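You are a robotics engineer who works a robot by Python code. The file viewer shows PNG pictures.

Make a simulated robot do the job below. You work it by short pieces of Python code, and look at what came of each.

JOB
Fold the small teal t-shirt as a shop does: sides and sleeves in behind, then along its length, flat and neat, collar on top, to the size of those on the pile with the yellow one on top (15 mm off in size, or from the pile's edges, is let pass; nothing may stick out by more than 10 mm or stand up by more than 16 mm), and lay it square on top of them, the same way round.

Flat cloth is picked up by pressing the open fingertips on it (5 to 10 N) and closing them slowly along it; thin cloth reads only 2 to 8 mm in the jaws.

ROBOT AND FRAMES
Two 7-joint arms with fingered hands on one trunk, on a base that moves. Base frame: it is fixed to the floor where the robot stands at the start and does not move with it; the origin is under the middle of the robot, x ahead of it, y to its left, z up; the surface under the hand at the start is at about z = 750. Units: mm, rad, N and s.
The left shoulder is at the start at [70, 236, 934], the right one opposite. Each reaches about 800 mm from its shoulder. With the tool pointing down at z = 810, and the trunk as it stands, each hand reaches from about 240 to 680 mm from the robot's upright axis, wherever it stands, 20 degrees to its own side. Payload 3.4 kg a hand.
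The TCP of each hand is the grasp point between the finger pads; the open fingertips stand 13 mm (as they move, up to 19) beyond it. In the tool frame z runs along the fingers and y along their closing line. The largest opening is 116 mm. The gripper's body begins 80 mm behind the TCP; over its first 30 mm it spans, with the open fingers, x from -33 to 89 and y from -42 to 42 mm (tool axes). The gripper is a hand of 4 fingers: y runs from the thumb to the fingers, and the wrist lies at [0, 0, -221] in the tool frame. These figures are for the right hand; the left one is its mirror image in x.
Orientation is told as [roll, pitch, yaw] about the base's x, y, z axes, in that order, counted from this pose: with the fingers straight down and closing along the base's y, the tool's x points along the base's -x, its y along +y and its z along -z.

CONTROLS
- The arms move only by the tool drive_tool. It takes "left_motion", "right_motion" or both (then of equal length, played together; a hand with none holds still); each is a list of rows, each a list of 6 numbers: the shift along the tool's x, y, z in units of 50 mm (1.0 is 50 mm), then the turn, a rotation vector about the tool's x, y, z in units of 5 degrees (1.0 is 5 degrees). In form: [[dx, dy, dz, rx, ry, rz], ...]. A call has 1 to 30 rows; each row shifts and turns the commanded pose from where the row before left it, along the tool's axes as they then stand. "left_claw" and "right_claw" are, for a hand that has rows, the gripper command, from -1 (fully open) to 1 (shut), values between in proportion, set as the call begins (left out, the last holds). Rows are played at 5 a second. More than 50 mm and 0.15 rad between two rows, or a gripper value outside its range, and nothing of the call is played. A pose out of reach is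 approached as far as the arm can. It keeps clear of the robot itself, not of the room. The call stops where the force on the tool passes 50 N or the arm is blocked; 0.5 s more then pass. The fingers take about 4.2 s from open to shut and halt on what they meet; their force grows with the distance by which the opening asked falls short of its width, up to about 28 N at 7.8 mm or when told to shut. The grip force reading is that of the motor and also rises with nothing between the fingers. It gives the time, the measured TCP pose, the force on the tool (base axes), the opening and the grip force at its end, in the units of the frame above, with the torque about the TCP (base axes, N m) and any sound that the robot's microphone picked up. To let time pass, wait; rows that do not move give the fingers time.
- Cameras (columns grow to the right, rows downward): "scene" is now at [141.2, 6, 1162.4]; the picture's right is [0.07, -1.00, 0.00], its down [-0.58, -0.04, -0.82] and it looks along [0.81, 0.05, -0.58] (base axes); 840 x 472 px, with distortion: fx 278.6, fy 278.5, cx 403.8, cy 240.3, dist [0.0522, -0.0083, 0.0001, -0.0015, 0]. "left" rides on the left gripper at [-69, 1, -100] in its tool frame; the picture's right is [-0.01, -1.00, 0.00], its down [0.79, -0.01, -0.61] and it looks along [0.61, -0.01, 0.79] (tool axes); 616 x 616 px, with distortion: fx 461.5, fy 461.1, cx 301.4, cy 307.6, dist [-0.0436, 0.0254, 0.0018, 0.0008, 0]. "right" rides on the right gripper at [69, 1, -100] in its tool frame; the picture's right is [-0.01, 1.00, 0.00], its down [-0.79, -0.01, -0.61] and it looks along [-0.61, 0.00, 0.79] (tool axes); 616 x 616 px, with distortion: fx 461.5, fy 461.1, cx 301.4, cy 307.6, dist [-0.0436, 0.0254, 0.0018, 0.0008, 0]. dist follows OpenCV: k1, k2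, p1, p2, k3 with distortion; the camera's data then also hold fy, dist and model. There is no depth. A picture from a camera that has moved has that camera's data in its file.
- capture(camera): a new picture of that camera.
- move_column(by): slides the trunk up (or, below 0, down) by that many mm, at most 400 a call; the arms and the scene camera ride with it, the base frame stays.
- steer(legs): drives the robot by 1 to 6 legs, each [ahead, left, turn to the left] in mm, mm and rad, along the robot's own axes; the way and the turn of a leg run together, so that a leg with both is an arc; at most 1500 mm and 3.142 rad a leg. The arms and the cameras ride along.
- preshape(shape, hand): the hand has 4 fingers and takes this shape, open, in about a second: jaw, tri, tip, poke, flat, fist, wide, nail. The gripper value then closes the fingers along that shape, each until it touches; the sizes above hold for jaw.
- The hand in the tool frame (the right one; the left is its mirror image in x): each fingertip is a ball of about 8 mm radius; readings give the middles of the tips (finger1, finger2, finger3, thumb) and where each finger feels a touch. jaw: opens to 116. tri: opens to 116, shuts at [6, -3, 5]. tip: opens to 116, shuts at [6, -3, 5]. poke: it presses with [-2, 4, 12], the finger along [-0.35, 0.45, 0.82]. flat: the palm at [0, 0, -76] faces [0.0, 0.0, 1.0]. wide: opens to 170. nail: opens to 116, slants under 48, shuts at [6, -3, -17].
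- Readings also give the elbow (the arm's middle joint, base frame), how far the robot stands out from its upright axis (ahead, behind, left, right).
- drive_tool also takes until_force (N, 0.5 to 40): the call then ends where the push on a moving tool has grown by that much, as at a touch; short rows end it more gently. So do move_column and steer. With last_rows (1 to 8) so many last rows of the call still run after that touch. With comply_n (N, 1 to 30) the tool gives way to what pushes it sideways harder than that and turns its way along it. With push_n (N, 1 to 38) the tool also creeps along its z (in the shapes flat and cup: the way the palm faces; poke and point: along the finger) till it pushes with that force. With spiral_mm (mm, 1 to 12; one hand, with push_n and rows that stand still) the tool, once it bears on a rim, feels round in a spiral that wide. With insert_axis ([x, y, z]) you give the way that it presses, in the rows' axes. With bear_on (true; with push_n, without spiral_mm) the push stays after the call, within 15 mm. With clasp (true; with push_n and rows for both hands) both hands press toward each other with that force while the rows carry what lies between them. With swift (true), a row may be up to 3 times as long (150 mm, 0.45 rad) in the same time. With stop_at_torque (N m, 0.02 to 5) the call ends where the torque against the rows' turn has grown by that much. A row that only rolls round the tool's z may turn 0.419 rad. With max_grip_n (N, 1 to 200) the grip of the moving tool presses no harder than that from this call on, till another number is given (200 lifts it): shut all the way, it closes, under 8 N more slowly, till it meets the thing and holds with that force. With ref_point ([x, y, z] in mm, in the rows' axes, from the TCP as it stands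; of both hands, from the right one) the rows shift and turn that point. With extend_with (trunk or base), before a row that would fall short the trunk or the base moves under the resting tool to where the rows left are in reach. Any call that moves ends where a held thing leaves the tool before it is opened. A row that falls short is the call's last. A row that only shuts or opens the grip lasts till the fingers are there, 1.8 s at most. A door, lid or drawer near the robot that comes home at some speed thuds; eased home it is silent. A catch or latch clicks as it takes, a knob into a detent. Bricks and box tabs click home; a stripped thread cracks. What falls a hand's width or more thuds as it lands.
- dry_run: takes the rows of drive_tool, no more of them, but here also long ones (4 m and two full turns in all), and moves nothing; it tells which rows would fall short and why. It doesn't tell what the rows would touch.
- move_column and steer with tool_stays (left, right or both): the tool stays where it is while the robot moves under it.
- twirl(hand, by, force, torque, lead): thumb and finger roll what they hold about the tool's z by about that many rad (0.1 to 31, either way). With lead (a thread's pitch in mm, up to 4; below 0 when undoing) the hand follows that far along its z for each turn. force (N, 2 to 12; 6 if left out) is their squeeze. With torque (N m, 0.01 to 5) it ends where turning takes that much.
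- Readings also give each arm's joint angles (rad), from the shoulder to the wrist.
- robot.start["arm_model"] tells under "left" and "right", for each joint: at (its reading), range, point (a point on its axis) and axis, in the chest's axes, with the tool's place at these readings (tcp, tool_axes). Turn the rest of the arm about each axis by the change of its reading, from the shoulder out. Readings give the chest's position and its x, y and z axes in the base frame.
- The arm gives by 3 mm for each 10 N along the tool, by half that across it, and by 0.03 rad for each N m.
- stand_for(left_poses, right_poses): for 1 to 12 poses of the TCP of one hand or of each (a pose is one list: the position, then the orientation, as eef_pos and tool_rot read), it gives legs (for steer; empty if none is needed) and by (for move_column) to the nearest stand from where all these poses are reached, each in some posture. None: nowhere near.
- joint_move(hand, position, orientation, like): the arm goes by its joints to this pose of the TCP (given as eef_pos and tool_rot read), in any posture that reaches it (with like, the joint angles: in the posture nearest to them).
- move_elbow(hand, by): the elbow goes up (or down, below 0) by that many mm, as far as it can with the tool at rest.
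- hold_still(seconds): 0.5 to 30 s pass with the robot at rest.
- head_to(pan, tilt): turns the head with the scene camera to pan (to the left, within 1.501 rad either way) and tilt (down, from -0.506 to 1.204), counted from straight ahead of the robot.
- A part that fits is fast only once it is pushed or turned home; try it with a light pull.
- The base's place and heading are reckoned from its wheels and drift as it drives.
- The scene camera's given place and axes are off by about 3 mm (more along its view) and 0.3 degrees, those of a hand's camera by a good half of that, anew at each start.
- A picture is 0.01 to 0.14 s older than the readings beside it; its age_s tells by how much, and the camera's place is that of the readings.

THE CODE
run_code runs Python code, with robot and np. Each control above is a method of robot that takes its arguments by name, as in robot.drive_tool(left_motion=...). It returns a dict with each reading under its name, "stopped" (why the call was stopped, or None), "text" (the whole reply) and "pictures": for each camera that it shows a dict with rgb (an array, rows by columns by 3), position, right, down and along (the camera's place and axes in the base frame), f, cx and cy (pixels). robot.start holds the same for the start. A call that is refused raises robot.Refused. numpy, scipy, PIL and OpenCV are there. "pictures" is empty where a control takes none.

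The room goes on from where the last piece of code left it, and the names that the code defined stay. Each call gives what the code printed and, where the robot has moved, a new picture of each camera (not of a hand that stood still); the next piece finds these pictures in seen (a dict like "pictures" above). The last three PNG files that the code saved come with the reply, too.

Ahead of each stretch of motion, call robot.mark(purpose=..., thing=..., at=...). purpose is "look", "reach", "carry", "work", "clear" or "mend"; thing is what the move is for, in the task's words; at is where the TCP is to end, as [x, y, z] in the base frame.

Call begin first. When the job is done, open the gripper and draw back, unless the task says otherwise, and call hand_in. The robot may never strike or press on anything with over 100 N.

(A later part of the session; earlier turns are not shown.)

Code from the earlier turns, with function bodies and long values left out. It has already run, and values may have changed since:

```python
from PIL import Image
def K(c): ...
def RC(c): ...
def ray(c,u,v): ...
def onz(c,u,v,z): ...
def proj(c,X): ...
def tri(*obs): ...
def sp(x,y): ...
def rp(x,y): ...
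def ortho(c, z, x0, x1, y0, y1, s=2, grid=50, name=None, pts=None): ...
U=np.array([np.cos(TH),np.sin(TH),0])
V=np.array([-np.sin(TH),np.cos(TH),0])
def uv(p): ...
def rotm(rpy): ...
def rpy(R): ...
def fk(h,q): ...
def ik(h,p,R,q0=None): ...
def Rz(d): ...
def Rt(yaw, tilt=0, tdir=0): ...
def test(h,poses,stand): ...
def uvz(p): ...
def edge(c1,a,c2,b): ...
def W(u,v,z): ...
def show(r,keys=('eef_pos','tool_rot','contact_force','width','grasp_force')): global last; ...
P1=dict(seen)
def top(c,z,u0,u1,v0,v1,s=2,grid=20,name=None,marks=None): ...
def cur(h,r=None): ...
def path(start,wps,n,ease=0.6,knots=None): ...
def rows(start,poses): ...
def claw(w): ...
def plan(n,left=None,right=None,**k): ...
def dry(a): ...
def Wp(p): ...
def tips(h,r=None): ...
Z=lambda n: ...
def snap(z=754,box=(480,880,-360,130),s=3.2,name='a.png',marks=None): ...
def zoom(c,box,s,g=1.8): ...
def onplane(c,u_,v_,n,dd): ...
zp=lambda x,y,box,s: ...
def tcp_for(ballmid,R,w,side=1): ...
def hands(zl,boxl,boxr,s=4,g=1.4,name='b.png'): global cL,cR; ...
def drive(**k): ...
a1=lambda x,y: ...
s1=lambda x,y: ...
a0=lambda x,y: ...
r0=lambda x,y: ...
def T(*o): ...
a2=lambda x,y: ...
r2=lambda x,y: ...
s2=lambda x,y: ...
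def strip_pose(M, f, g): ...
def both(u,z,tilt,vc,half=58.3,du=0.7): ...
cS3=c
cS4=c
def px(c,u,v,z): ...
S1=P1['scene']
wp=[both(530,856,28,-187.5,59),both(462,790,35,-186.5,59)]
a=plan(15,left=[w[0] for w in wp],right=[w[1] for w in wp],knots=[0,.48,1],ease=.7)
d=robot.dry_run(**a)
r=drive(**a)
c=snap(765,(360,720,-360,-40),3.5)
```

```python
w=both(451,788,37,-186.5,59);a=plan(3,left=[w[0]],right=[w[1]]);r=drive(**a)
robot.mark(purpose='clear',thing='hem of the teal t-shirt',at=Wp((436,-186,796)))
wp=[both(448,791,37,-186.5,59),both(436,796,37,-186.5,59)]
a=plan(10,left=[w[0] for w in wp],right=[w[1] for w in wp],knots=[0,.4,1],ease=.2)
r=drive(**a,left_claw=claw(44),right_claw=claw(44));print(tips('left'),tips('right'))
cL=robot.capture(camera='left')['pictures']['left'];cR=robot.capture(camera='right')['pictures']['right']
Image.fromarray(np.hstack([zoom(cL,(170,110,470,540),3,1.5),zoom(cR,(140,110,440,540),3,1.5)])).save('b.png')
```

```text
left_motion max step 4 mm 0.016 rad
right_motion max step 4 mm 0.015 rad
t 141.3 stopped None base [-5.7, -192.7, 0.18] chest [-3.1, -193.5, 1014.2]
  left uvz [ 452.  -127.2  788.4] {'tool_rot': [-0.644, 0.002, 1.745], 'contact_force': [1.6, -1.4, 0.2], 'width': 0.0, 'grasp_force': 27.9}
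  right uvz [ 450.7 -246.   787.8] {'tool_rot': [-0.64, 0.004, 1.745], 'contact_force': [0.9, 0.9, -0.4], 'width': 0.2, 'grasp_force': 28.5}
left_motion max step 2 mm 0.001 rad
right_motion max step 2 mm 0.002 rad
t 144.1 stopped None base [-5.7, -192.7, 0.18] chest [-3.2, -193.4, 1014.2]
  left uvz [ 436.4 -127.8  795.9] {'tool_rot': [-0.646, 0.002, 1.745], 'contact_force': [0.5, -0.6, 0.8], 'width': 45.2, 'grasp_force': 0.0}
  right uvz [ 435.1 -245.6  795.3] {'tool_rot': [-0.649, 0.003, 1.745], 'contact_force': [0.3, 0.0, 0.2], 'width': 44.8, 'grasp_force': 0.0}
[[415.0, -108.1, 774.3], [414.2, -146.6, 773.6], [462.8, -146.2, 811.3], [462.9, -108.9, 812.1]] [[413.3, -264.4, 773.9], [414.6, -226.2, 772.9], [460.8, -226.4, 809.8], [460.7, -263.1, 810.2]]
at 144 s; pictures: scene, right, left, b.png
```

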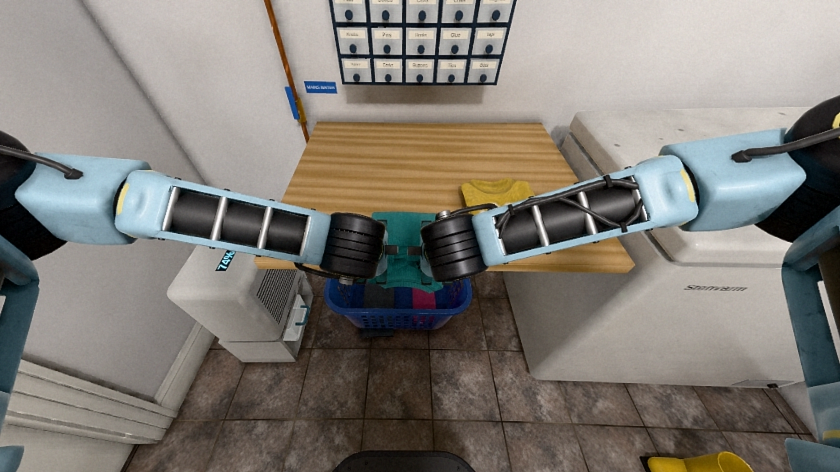

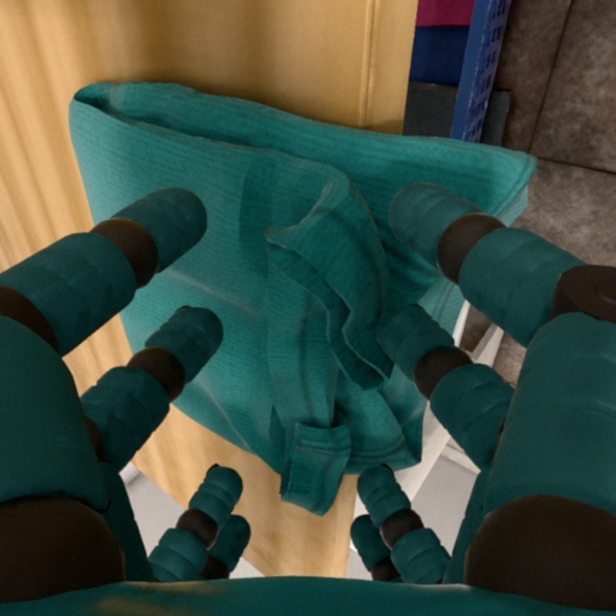

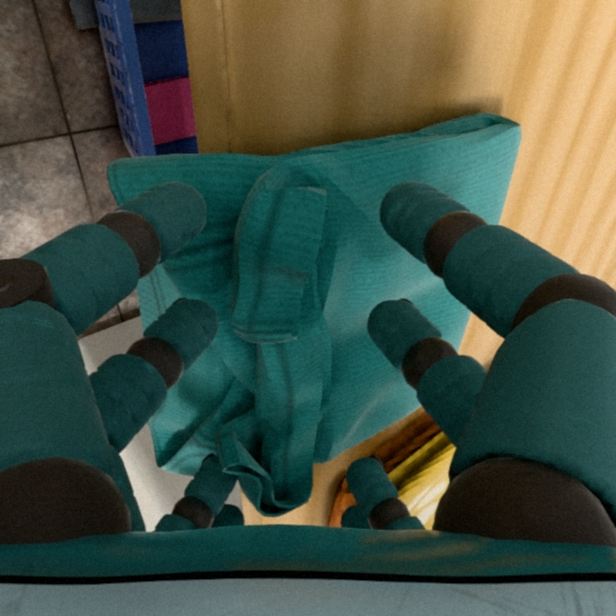

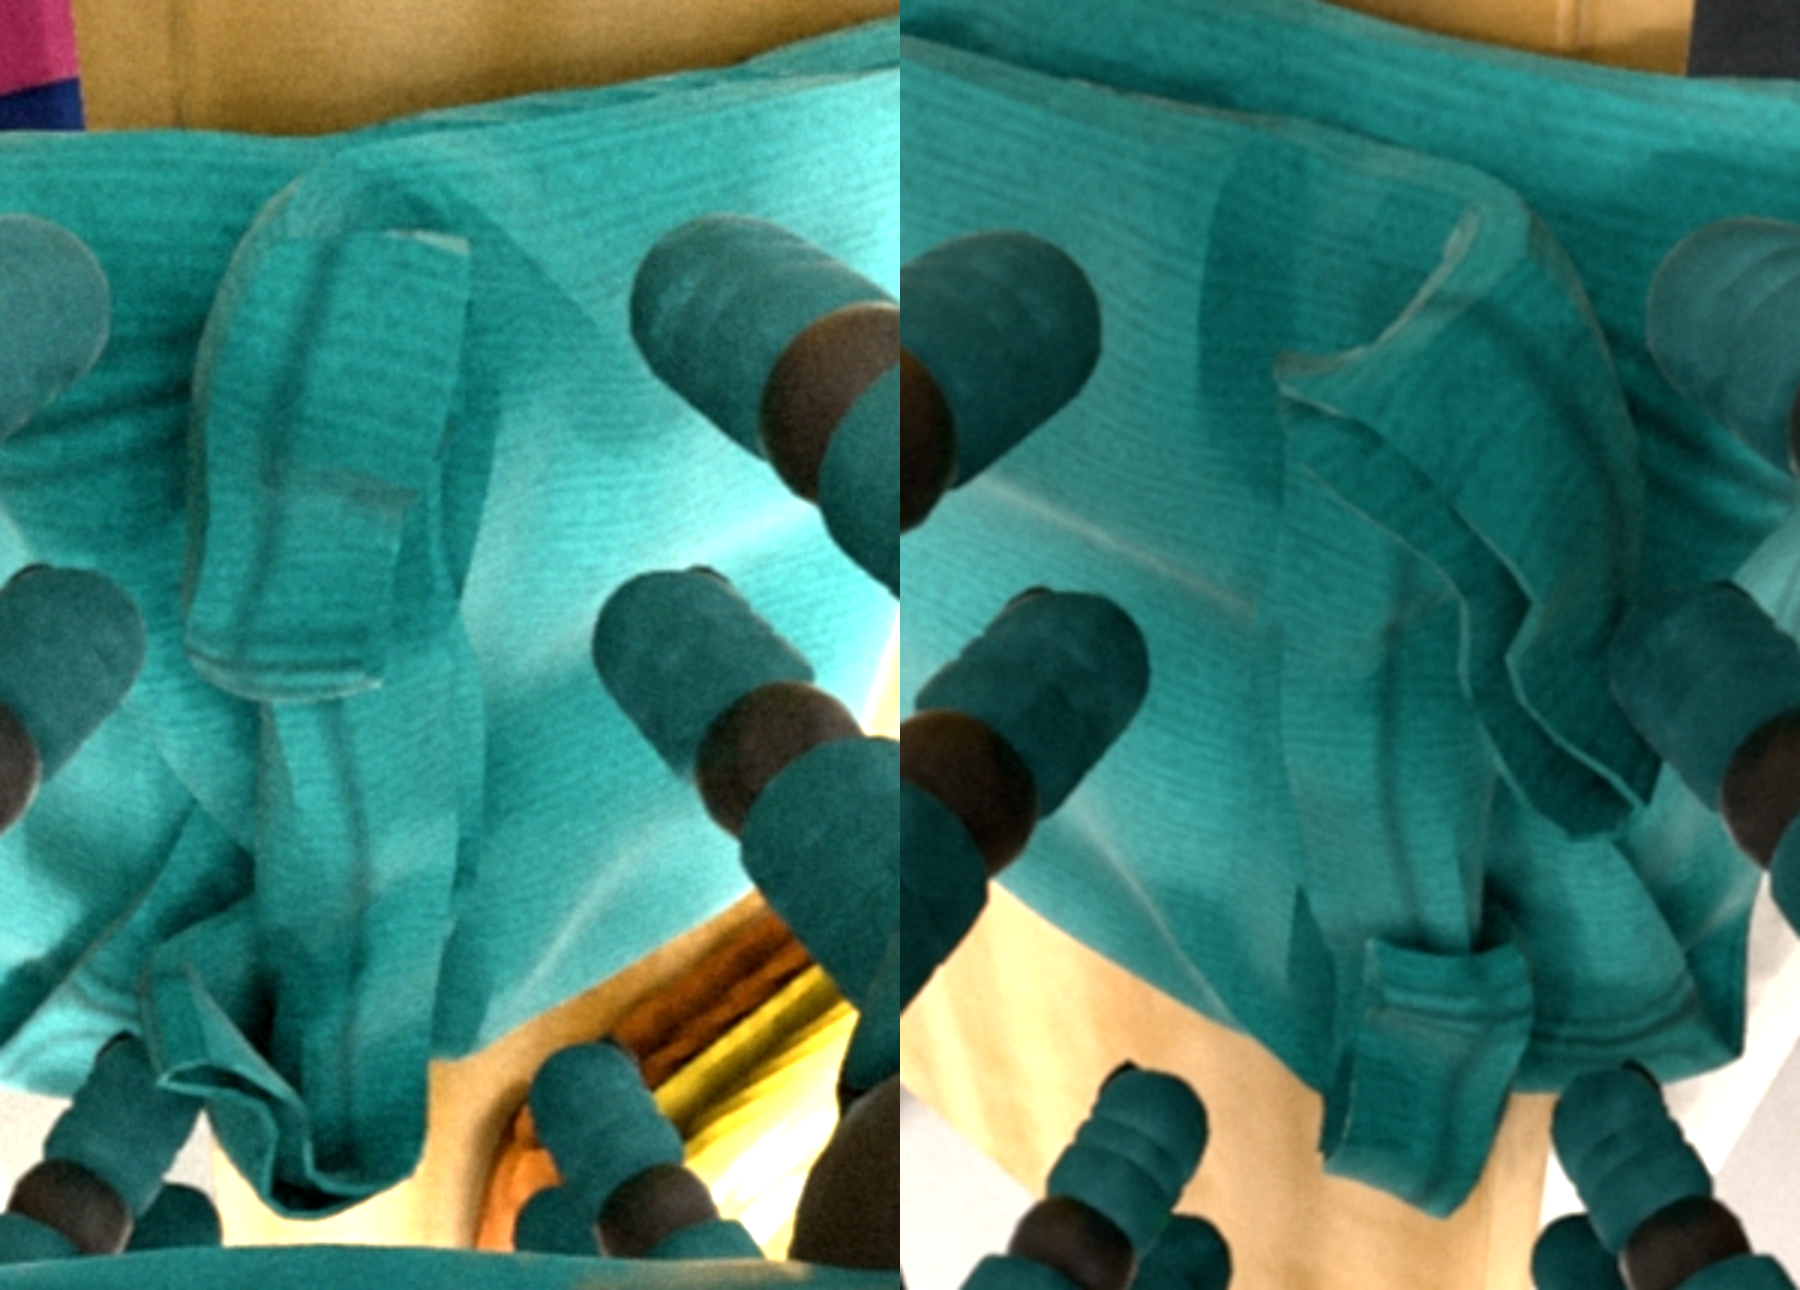

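```python
cL5,cR5=cL,cR
l5=lambda x,y:(cL5,*zp(x,y,(170,110),3));r5=lambda x,y:(cR5,*zp(x-900,y,(140,110),3))
for n,a_,b_ in [('Lcorner',(467,240),(1325,1160)),('Lflap inner',(380,685),(1372,938)),('Rcorner',(420,1170),(1278,372)),('Rflap inner',(160,1080),(1645,805)),('Lflap bend',(190,655),(1520,955))]:
    print(n,T(l5(*a_),r5(*b_)))
for z in (772,780,788,796): print(z,'body edge L',[uv(onz(*l5(*q),z)) for q in [(465,620),(483,740),(455,900)]],'R',[uv(onz(*r5(*q),z)) for q in [(1280,520),(1285,750),(1320,930)]])
print('side top L',[onplane(*l5(*q),V,-107) for q in [(880,72),(600,125),(400,150)]])
print('side top R',[onplane(*r5(*q),V,-271) for q in [(920,60),(1200,115),(1470,175)]])
```

```text
Lcorner (array([ 454.7, -109.8,  786.1]), [1.9, 1.9])
Lflap inner (array([ 448.4, -164. ,  781. ]), [1.7, 1.7])
Rcorner (array([ 448.7, -253.7,  791.7]), [2.1, 2.1])
Rflap inner (array([ 413.6, -210.7,  781. ]), [0.9, 0.9])
Lflap bend (array([ 431.9, -159.6,  768.3]), [2.4, 2.4])
772 body edge L [array([ 466.5, -168.7]), array([ 470.9, -192.1]), array([ 467.3, -223.5])] R [array([ 470.7, -217.9]), array([ 472.6, -178. ]), array([ 468. , -142.3])]
780 body edge L [array([ 459.5, -160.3]), array([ 463.6, -181.9]), array([ 460.3, -210.9])] R [array([ 463.3, -225.3]), array([ 465.1, -188.5]), array([ 460.8, -155.5])]
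788 body edge L [array([ 452.5, -151.9]), array([ 456.3, -171.7]), array([ 453.2, -198.3])] R [array([ 455.9, -232.6]), array([ 457.6, -198.9]), array([ 453.7, -168.7])]
796 body edge L [array([ 445.6, -143.5]), array([ 449. , -161.6]), array([ 446.2, -185.7])] R [array([ 448.5, -240. ]), array([ 450. , -209.4]), array([ 446.5, -181.9])]
side top L [array([ 519.9, -107. ,  779.6]), array([ 479.6, -107. ,  774.5]), array([ 457.9, -107. ,  768.4])]
side top R [array([ 504.9, -271. ,  786.4]), array([ 467.7, -271. ,  782.7]), array([ 438.3, -271. ,  780.9])]
at 144 s; pictures: none, as the robot has not moved
```

```python
robot.mark(purpose='work',thing='smooth the hem of the teal t-shirt flat',at=Wp((392,-186,783)))
wp=[both(446,795,20,-186,59,0),both(447,789,0,-186,59,0)]
a=plan(9,left=[w[0] for w in wp],right=[w[1] for w in wp],knots=[0,.48,1],ease=.4)
d=robot.dry_run(**a);print(d['text'][:100]);assert 'every row is in reach' in d['text']
r=drive(**a);print(tips('left'),tips('right'))
def pair(box=(150,110,470,540),s=3,g=1.5):
    global cL,cR
    cL=robot.capture(camera='left')['pictures']['left'];cR=robot.capture(camera='right')['pictures']['right']
    Image.fromarray(np.hstack([zoom(cL,box,s,g),zoom(cR,box,s,g)])).save('b.png')
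pair()
```

```text
left_motion max step 3 mm 0.087 rad
right_motion max step 3 mm 0.087 rad
every row is in reach
left fingertips at the last pose, as now bent (base frame): [[430.0, -34.0, 78
t 146.8 stopped None base [-5.7, -192.7, 0.18] chest [-2.7, -193.4, 1013.8]
  left uvz [ 446.9 -127.   789.4] {'tool_rot': [-0.004, 0.002, 1.744], 'contact_force': [-0.1, -1.0, -0.1], 'width': 45.2, 'grasp_force': 0.1}
  right uvz [ 447.2 -244.4  789.4] {'tool_rot': [0.0, -0.002, 1.744], 'contact_force': [-0.5, 0.3, 0.3], 'width': 44.8, 'grasp_force': 0.0}
[[416.9, -107.2, 784.9], [415.7, -145.7, 784.9], [477.2, -145.5, 786.0], [477.1, -108.0, 783.8]] [[416.8, -263.1, 785.5], [417.4, -224.9, 784.0], [476.5, -225.3, 785.4], [476.5, -262.0, 785.7]]
at 147 s; pictures: scene, right, left, b.png
```

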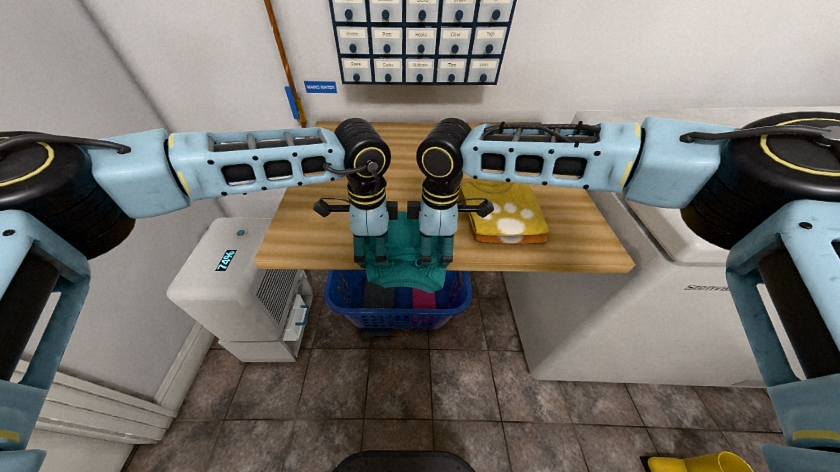

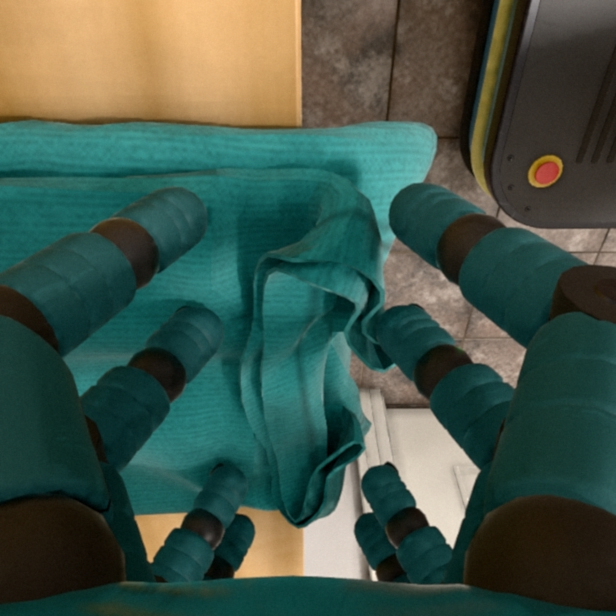

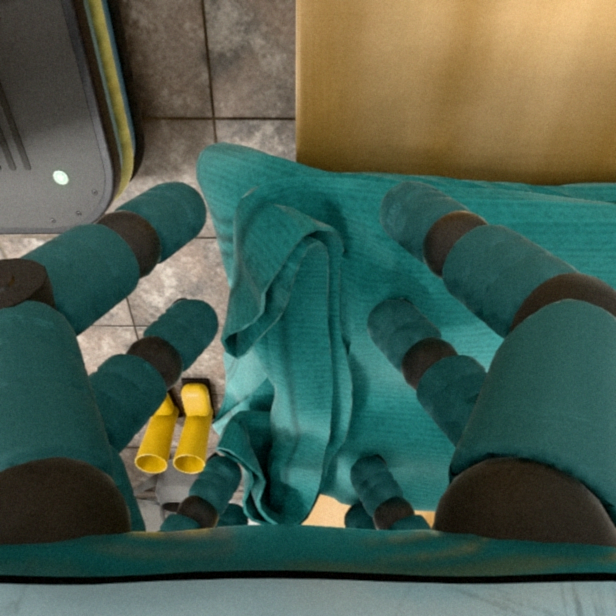

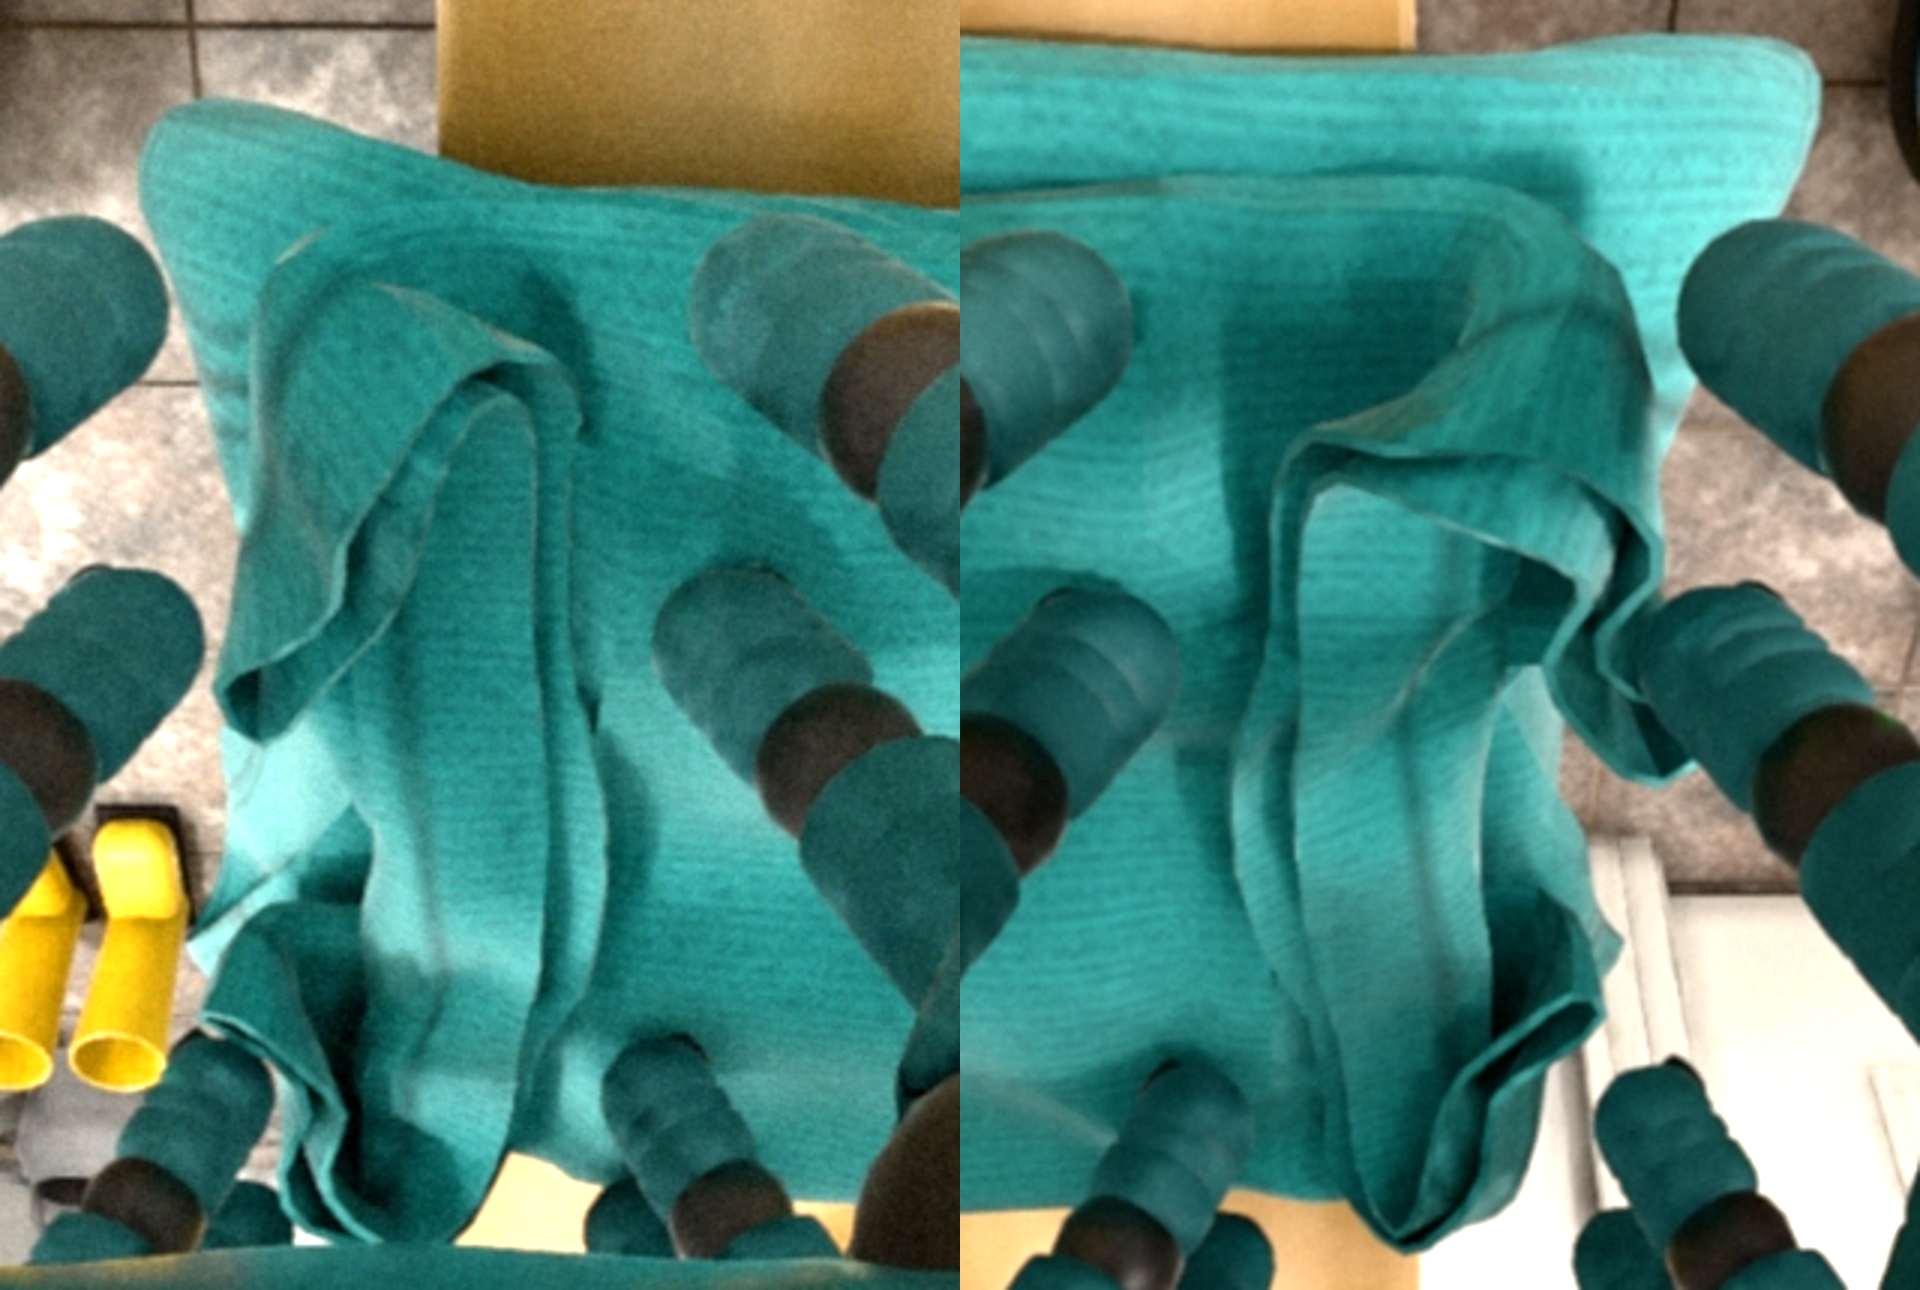

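```python
wp=[both(441,785,0,-186,59,0),both(433,784.5,0,-186,59,0),both(423,787,0,-186,59,0)]
a=plan(8,left=[w[0] for w in wp],right=[w[1] for w in wp],knots=[0,.3,.62,1],ease=.3)
r=drive(**a);print(tips('left'),tips('right'));pair((150,80,500,540),2)
c=snap(765,(360,640,-320,-60),4)
```

```text
left_motion max step 4 mm 0.002 rad
right_motion max step 4 mm 0.001 rad
t 149.3 stopped None base [-5.7, -192.7, 0.18] chest [-2.8, -193.4, 1013.8]
  left uvz [ 423.8 -127.   786.9] {'tool_rot': [-0.003, -0.007, 1.745], 'contact_force': [1.1, -0.8, 0.2], 'width': 45.2, 'grasp_force': 0.0}
  right uvz [ 423.  -245.2  787. ] {'tool_rot': [-0.002, -0.002, 1.744], 'contact_force': [0.1, -0.8, 0.3], 'width': 44.8, 'grasp_force': 0.1}
[[393.7, -107.2, 782.6], [392.6, -145.7, 782.3], [454.1, -145.4, 783.3], [453.9, -107.9, 781.4]] [[392.6, -263.9, 783.0], [393.2, -225.7, 781.6], [452.3, -226.1, 783.1], [452.3, -262.8, 783.3]]
at 150 s; pictures: scene, right, left, b.png, a.png
```

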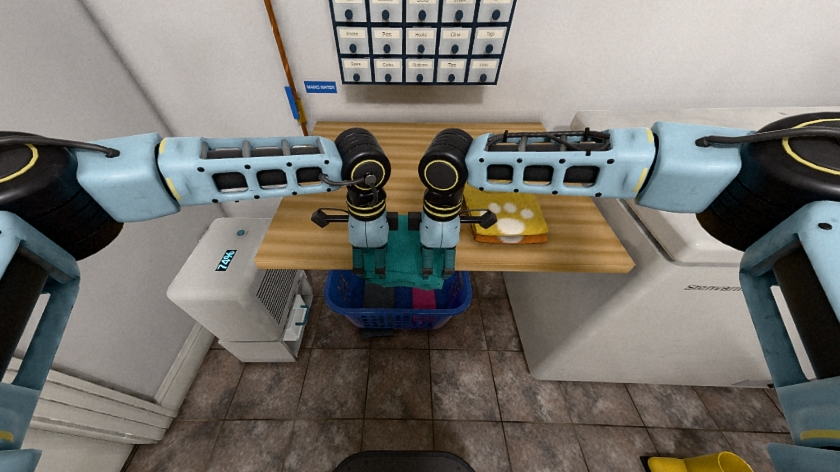

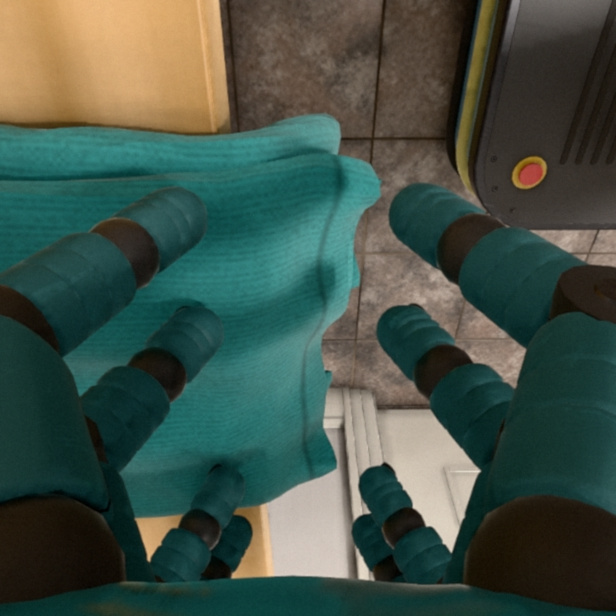

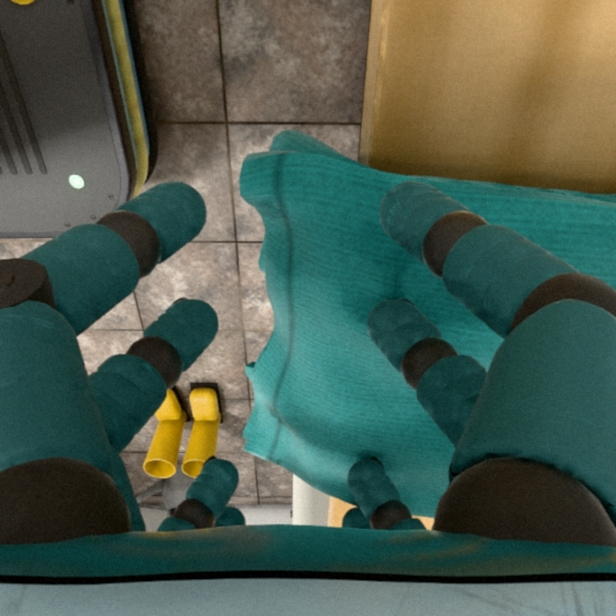

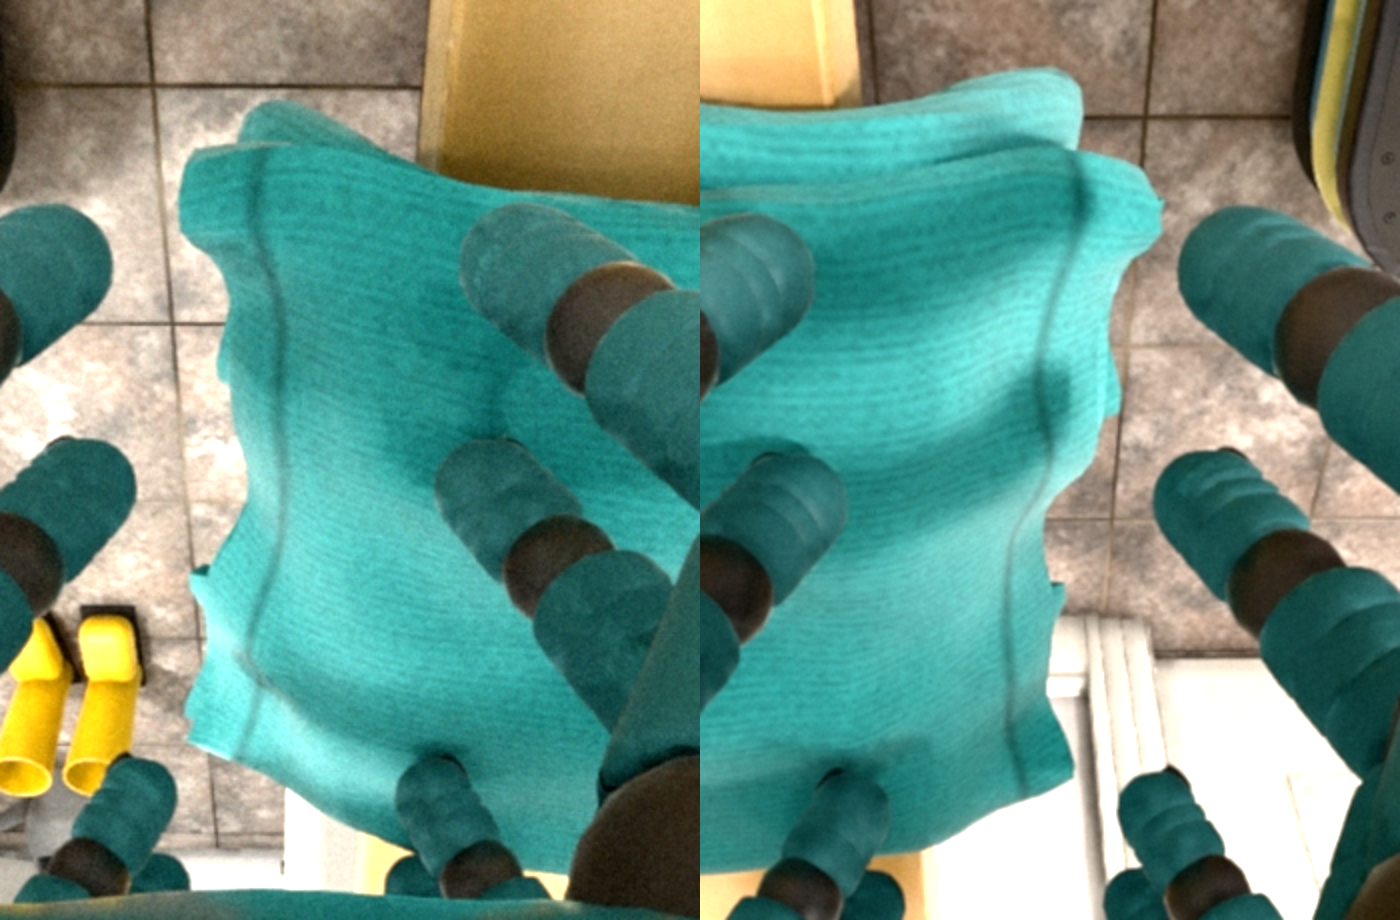

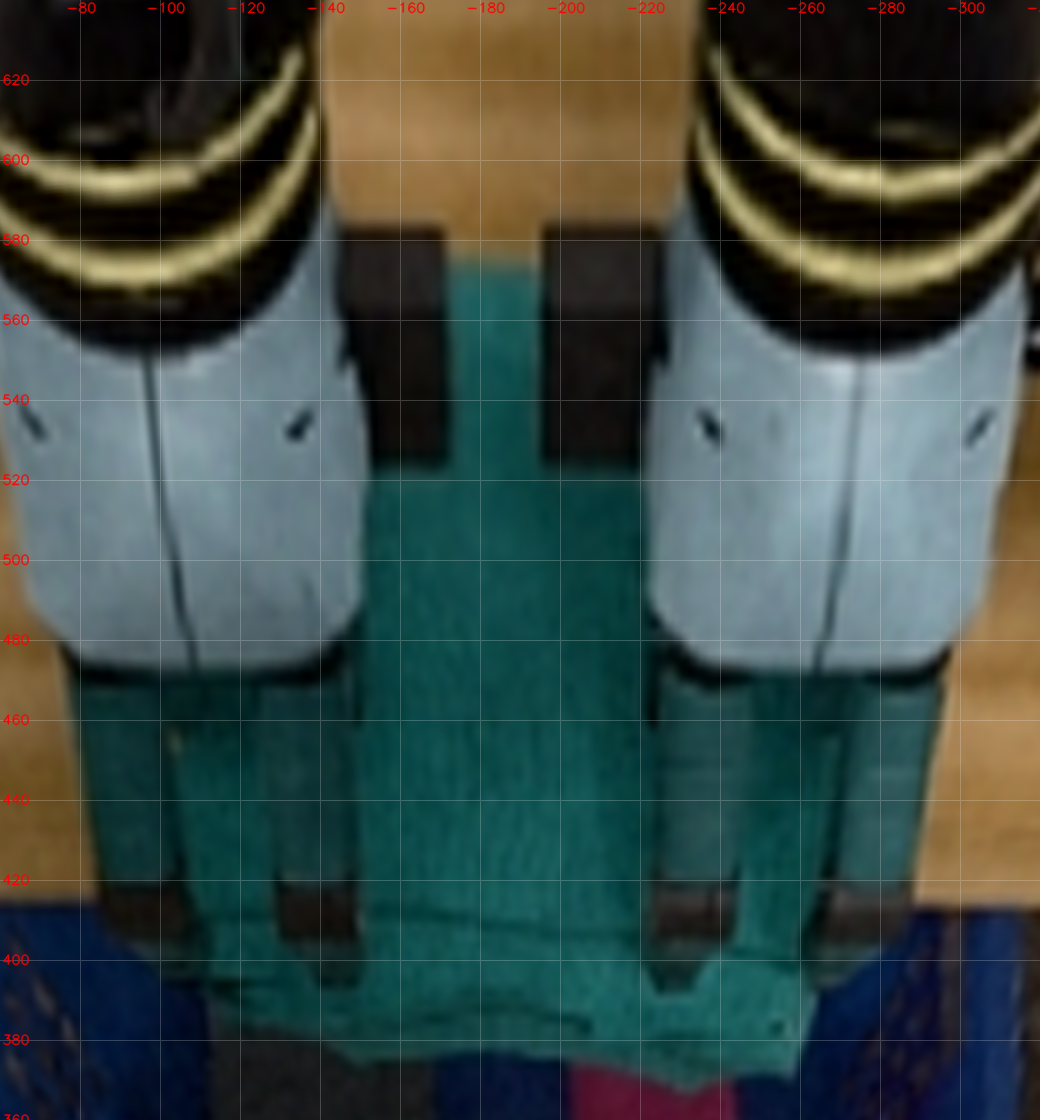

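```python
wp=[both(412,794,14,-187,59,0),both(399,776,42,-187,59,0),both(413,750,60,-187.3,59,0)]
a=plan(14,left=[w[0] for w in wp],right=[w[1] for w in wp],knots=[0,.25,.65,1],ease=.5)
d=robot.dry_run(**a);print(d['text'][:600])
if 'every row is in reach' in d['text']:
    robot.mark(purpose='reach',thing='jutting collar end of the folded teal t-shirt',at=Wp((434,-187,761)))
    r=drive(**a,left_claw=claw(90),right_claw=claw(90));print(tips('left'),tips('right'));print(r['left_joint angles'],r['right_joint angles'])
    c=snap(765,(340,640,-320,-60),4)
```

```text
left_motion max step 6 mm 0.109 rad
right_motion max step 6 mm 0.109 rad
every row is in reach
left fingertips at the last pose, as now bent (base frame): [[414.0, -38.0, 722.0], [420.0, -76.0, 721.0], [451.0, -70.0, 775.0], [445.0, -33.0, 773.0]]
right fingertips at the last pose, as now bent (base frame): [[441.0, -192.0, 722.0], [436.0, -154.0, 721.0], [464.0, -149.0, 774.0], [471.0, -185.0, 774.0]]
t 153.9 stopped None base [-5.7, -192.7, 0.18] chest [-3.4, -193.4, 1014.8]
  left uvz [ 412.  -128.8  750.3] {'tool_rot': [-1.042, 0.0, 1.745], 'contact_force': [0.3, -1.2, 1.0], 'width': 90.4, 'grasp_force': 0.0}
  right uvz [ 412.5 -246.2  749.8] {'tool_rot': [-1.047, 0.0, 1.747], 'contact_force': [0.5, 0.2, -0.2], 'width': 88.4, 'grasp_force': 0.1}
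[[390.2, -109.5, 702.3], [389.7, -146.9, 702.1], [442.0, -147.8, 793.1], [443.3, -110.1, 793.6]] [[389.3, -265.6, 701.2], [390.6, -227.7, 701.7], [443.5, -227.4, 792.4], [442.8, -263.2, 794.1]]
[1.681, 0.335, -2.229, 2.258, -2.831, 1.607, 2.232] [1.775, 0.248, -2.302, 2.253, 0.384, -1.58, -0.796]
at 154 s; pictures: scene, right, left, a.png
```

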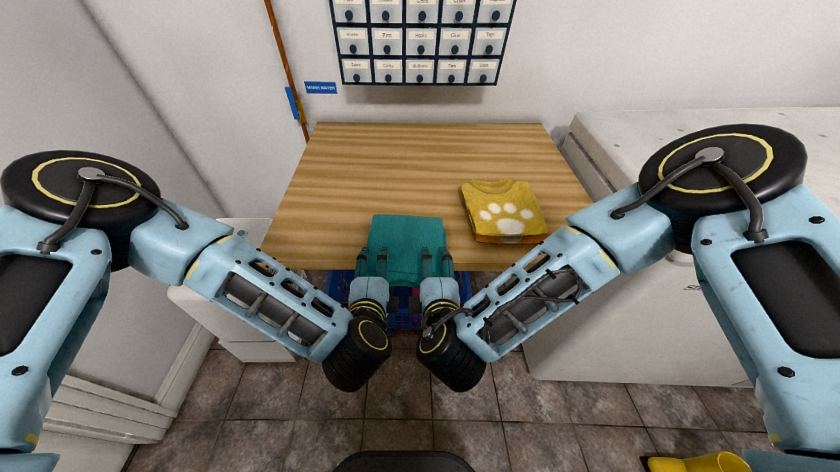

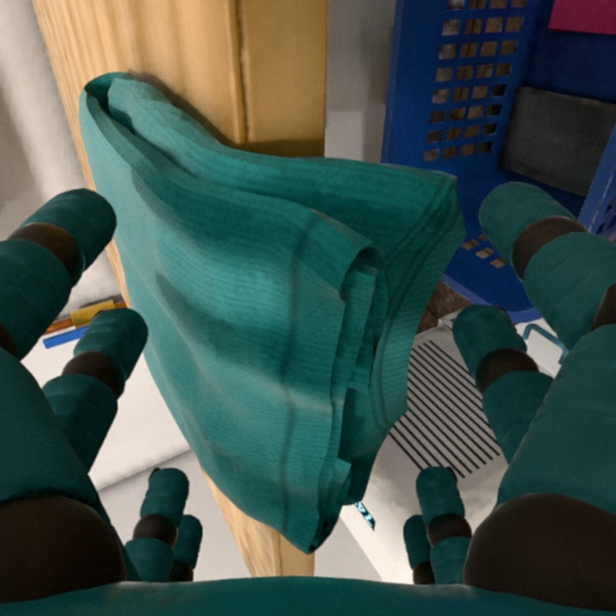

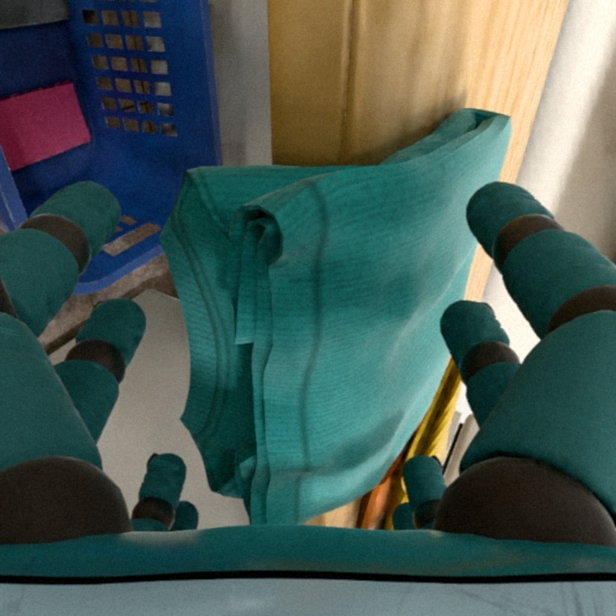

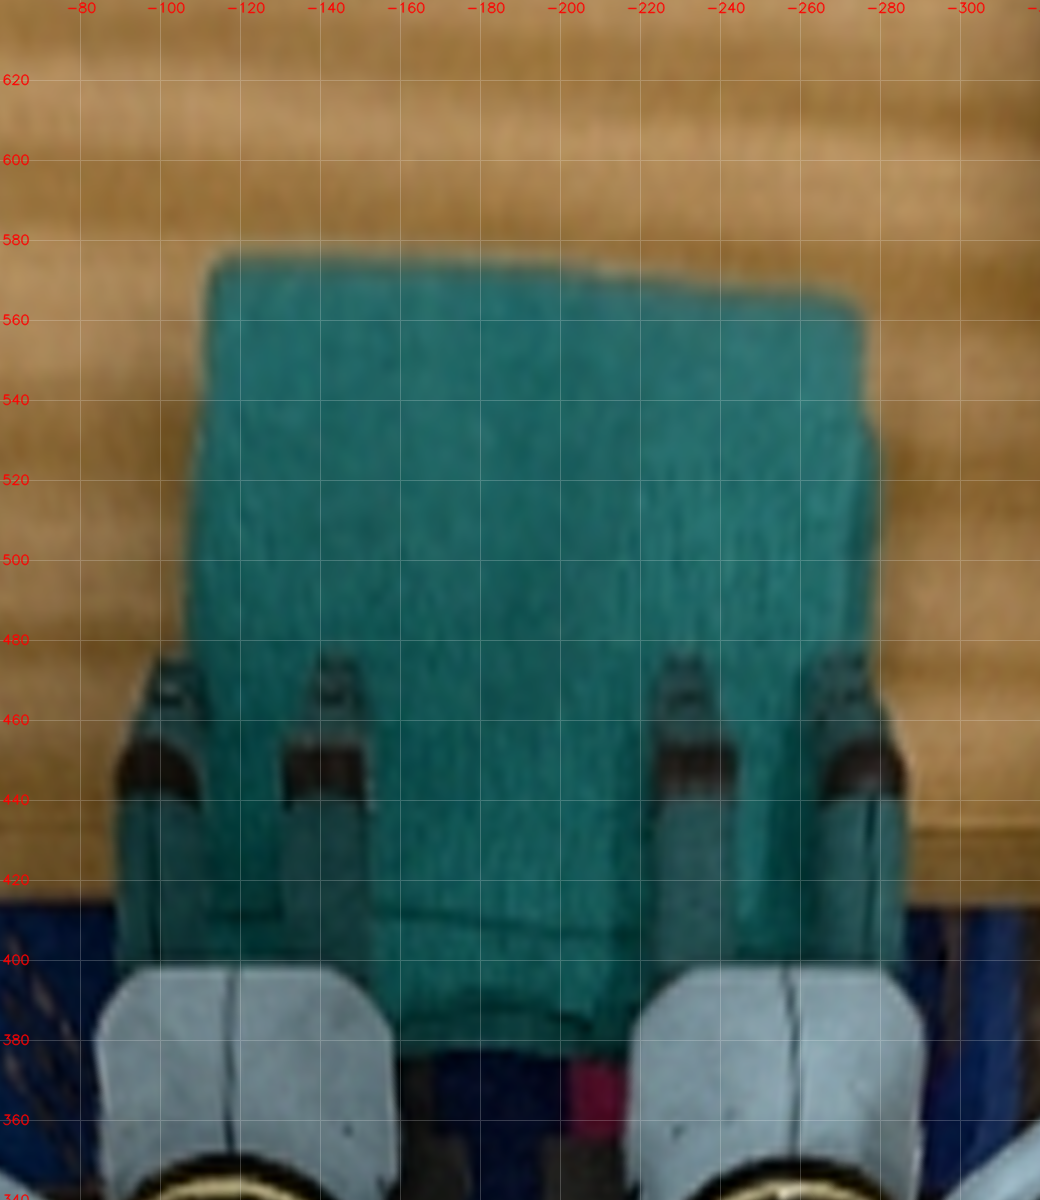

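```python
def fixc(c,h):
    c=dict(c);c['cx']=c['cx']+(-11 if h=='left' else -2);c['cy']=c['cy']+2;return c
cL6=fixc(robot.capture(camera='left')['pictures']['left'],'left');cR6=fixc(robot.capture(camera='right')['pictures']['right'],'right');cS6=c
l6=lambda x,y:(cL6,x,y);r6=lambda x,y:(cR6,x,y)
print('colL',T(l6(161,242),r6(407,409)),'colR',T(l6(181,419),r6(466,237)))
print('shL',T(l6(187,169),r6(364,499)),'shR',T(l6(222,492),r6(457,178)))
print('hemL',T(l6(255,207),r6(312,552)),'flapL',T(l6(236,343),r6(350,461)),'flapR',T(l6(240,461),r6(362,388)))
print('hemR',onplane(*r6(368,249),V,-266))
print('fold L',T(l6(510,116),(cS6,*px(cS6,574,-114,765))),onplane(*l6(490,112),V,-110),onplane(*l6(470,109),V,-110),onplane(*l6(510,117),V,-110))
print('fold R',T(r6(81,98),(cS6,*px(cS6,563,-274,765))),onplane(*r6(100,76),V,-272),onplane(*r6(120,72),V,-272),onplane(*r6(81,98),V,-272))
print('edge',onplane(*r6(238,60),np.array([0,0,1.]),750),onplane(*l6(352,60),np.array([0,0,1.]),750), onplane(*r6(326,60),U,447),onplane(*l6(270,60),U,447))
Image.fromarray(np.hstack([zoom(cL6,(140,80,540,560),2,1.5),zoom(cR6,(70,60,490,540),2,1.5)])).save('b.png')
```

```text
colL (array([ 428.7, -142.6,  684.8]), [1.6, 1.6]) colR (array([ 421.9, -237.6,  681.9]), [2.7, 2.7])
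shL (array([ 416.9, -105.7,  714.3]), [0.8, 0.8]) shR (array([ 412.1, -267.2,  707.6]), [5.3, 5.3])
hemL (array([ 406.6, -105.1,  746.9]), [1.9, 1.9]) flapL (array([ 410.7, -157.1,  730.9]), [1.1, 1.1]) flapR (array([ 403.1, -207.7,  734.7]), [0.6, 0.6])
hemR [ 391.8 -266.   745.9]
fold L (array([ 561.4, -115. ,  777.7]), [1.1, 1.1]) [ 545.9 -110.   771.4] [ 546.2 -110.   762.9] [ 542.2 -110.   780.2]
fold R (array([ 550.2, -270.9,  777. ]), [0.9, 0.9]) [ 583.9 -272.   762.1] [ 588.5 -272.   751.6] [ 540.6 -272.   777.6]
edge [ 442.5 -295.3  750. ] [443.8 -79.2 750. ] [ 447.  -292.3  721.6] [447.  -81.8 723.6]
at 154 s; pictures: b.png
```

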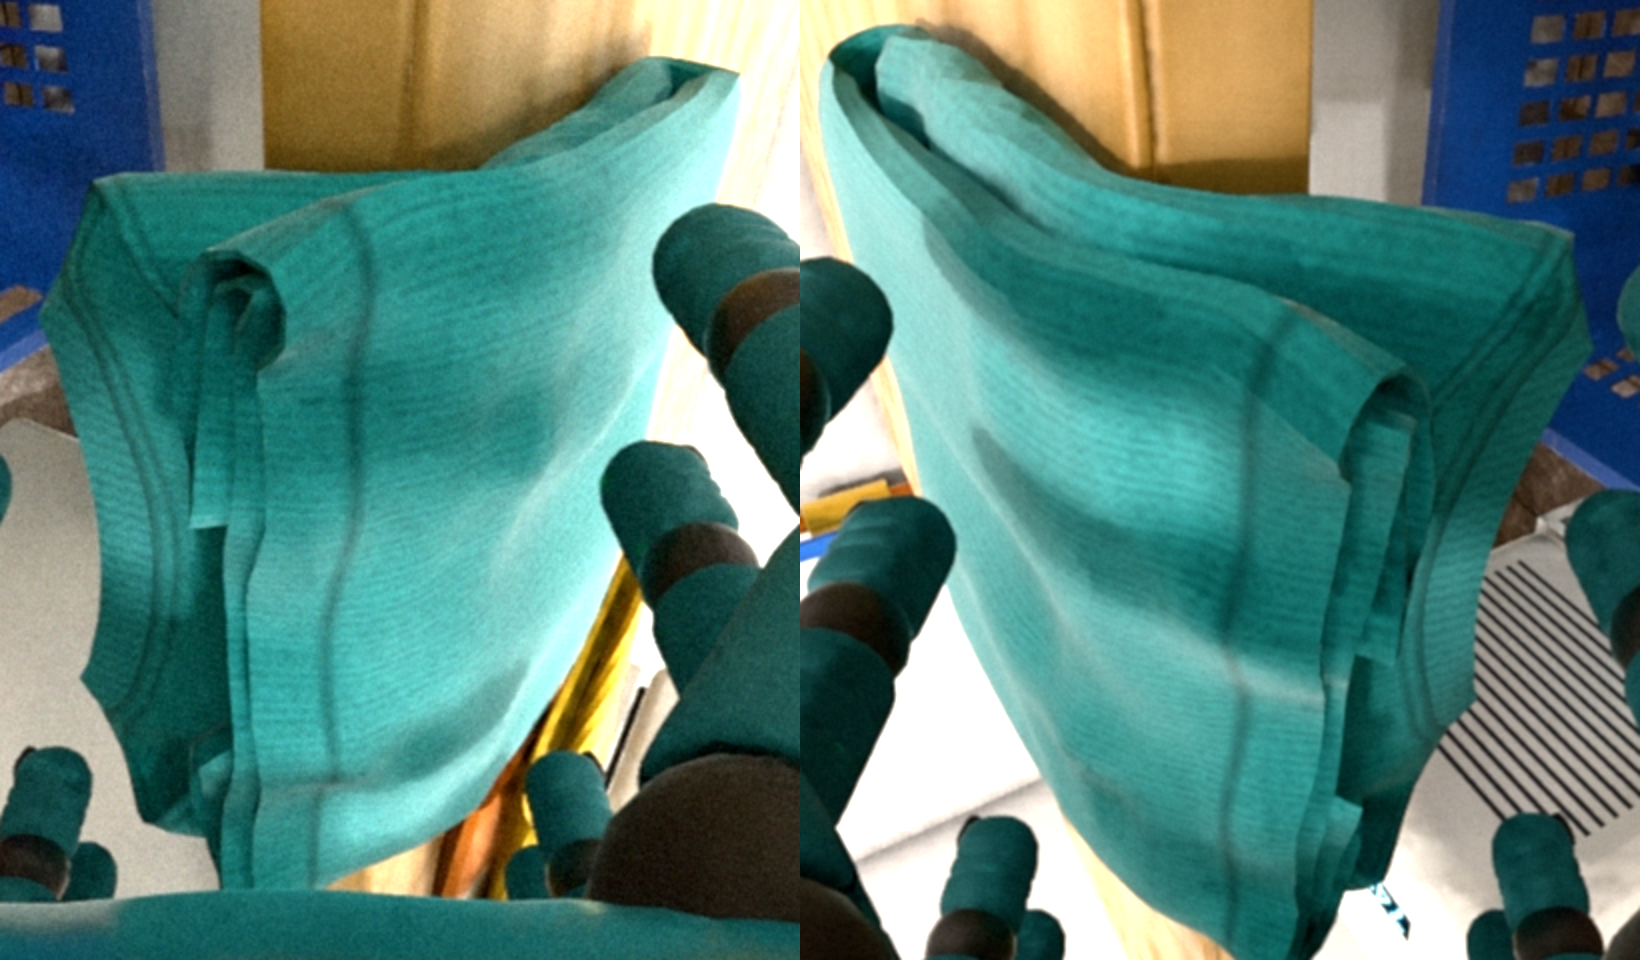

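```python
def FN(Fu,Fz,tilt,w,vc=-187.3,half=58.8,side=-1):
    # TCP from the place of the upper (side -1) or lower (side +1) tips
    R=Rt(90,tilt,0);o=R@np.array([0,side*(w/2+8),5]);return both(Fu-o[0],Fz-o[2],tilt,vc,half,0)
wp=[FN(464,788,57,100),FN(468,768,56,100)]
a=plan(7,left=[w[0] for w in wp],right=[w[1] for w in wp],knots=[0,.5,1],ease=.5)
d=robot.dry_run(**a);print(d['text'][:600])
if 'every row is in reach' in d['text']:
    robot.mark(purpose='mend',thing='slide the folded teal t-shirt back so its collar hangs less',at=Wp((458,-187,723)))
    r=drive(**a,left_claw=claw(100),right_claw=claw(100));print(tips('left'),tips('right'))
    pair((70,60,550,560),2)
```

```text
left_motion max step 6 mm 0.016 rad
right_motion max step 6 mm 0.018 rad
every row is in reach
left fingertips at the last pose, as now bent (base frame): [[420.0, -37.0, 676.0], [427.0, -74.0, 676.0], [484.0, -64.0, 764.0], [478.0, -27.0, 764.0]]
right fingertips at the last pose, as now bent (base frame): [[446.0, -191.0, 676.0], [440.0, -153.0, 676.0], [498.0, -143.0, 764.0], [504.0, -180.0, 765.0]]
t 156.0 stopped None base [-5.7, -192.7, 0.18] chest [-3.6, -193.4, 1015.8]
  left uvz [ 431.6 -127.7  722.9] {'tool_rot': [-0.984, -0.002, 1.747], 'contact_force': [0.1, -1.2, 2.3], 'width': 100.4, 'grasp_force': 0.1}
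  right uvz [ 431.7 -246.4  723.3] {'tool_rot': [-0.979, 0.002, 1.745], 'contact_force': [0.1, -0.1, 0.8], 'width': 99.0, 'grasp_force': 0.0}
[[403.1, -108.5, 672.1], [404.2, -146.4, 672.3], [467.4, -146.4, 769.8], [467.0, -108.0, 768.5]] [[403.4, -265.5, 671.8], [404.1, -227.9, 671.1], [468.3, -227.5, 770.1], [467.7, -263.8, 769.7]]
at 157 s; pictures: scene, right, left, b.png
```

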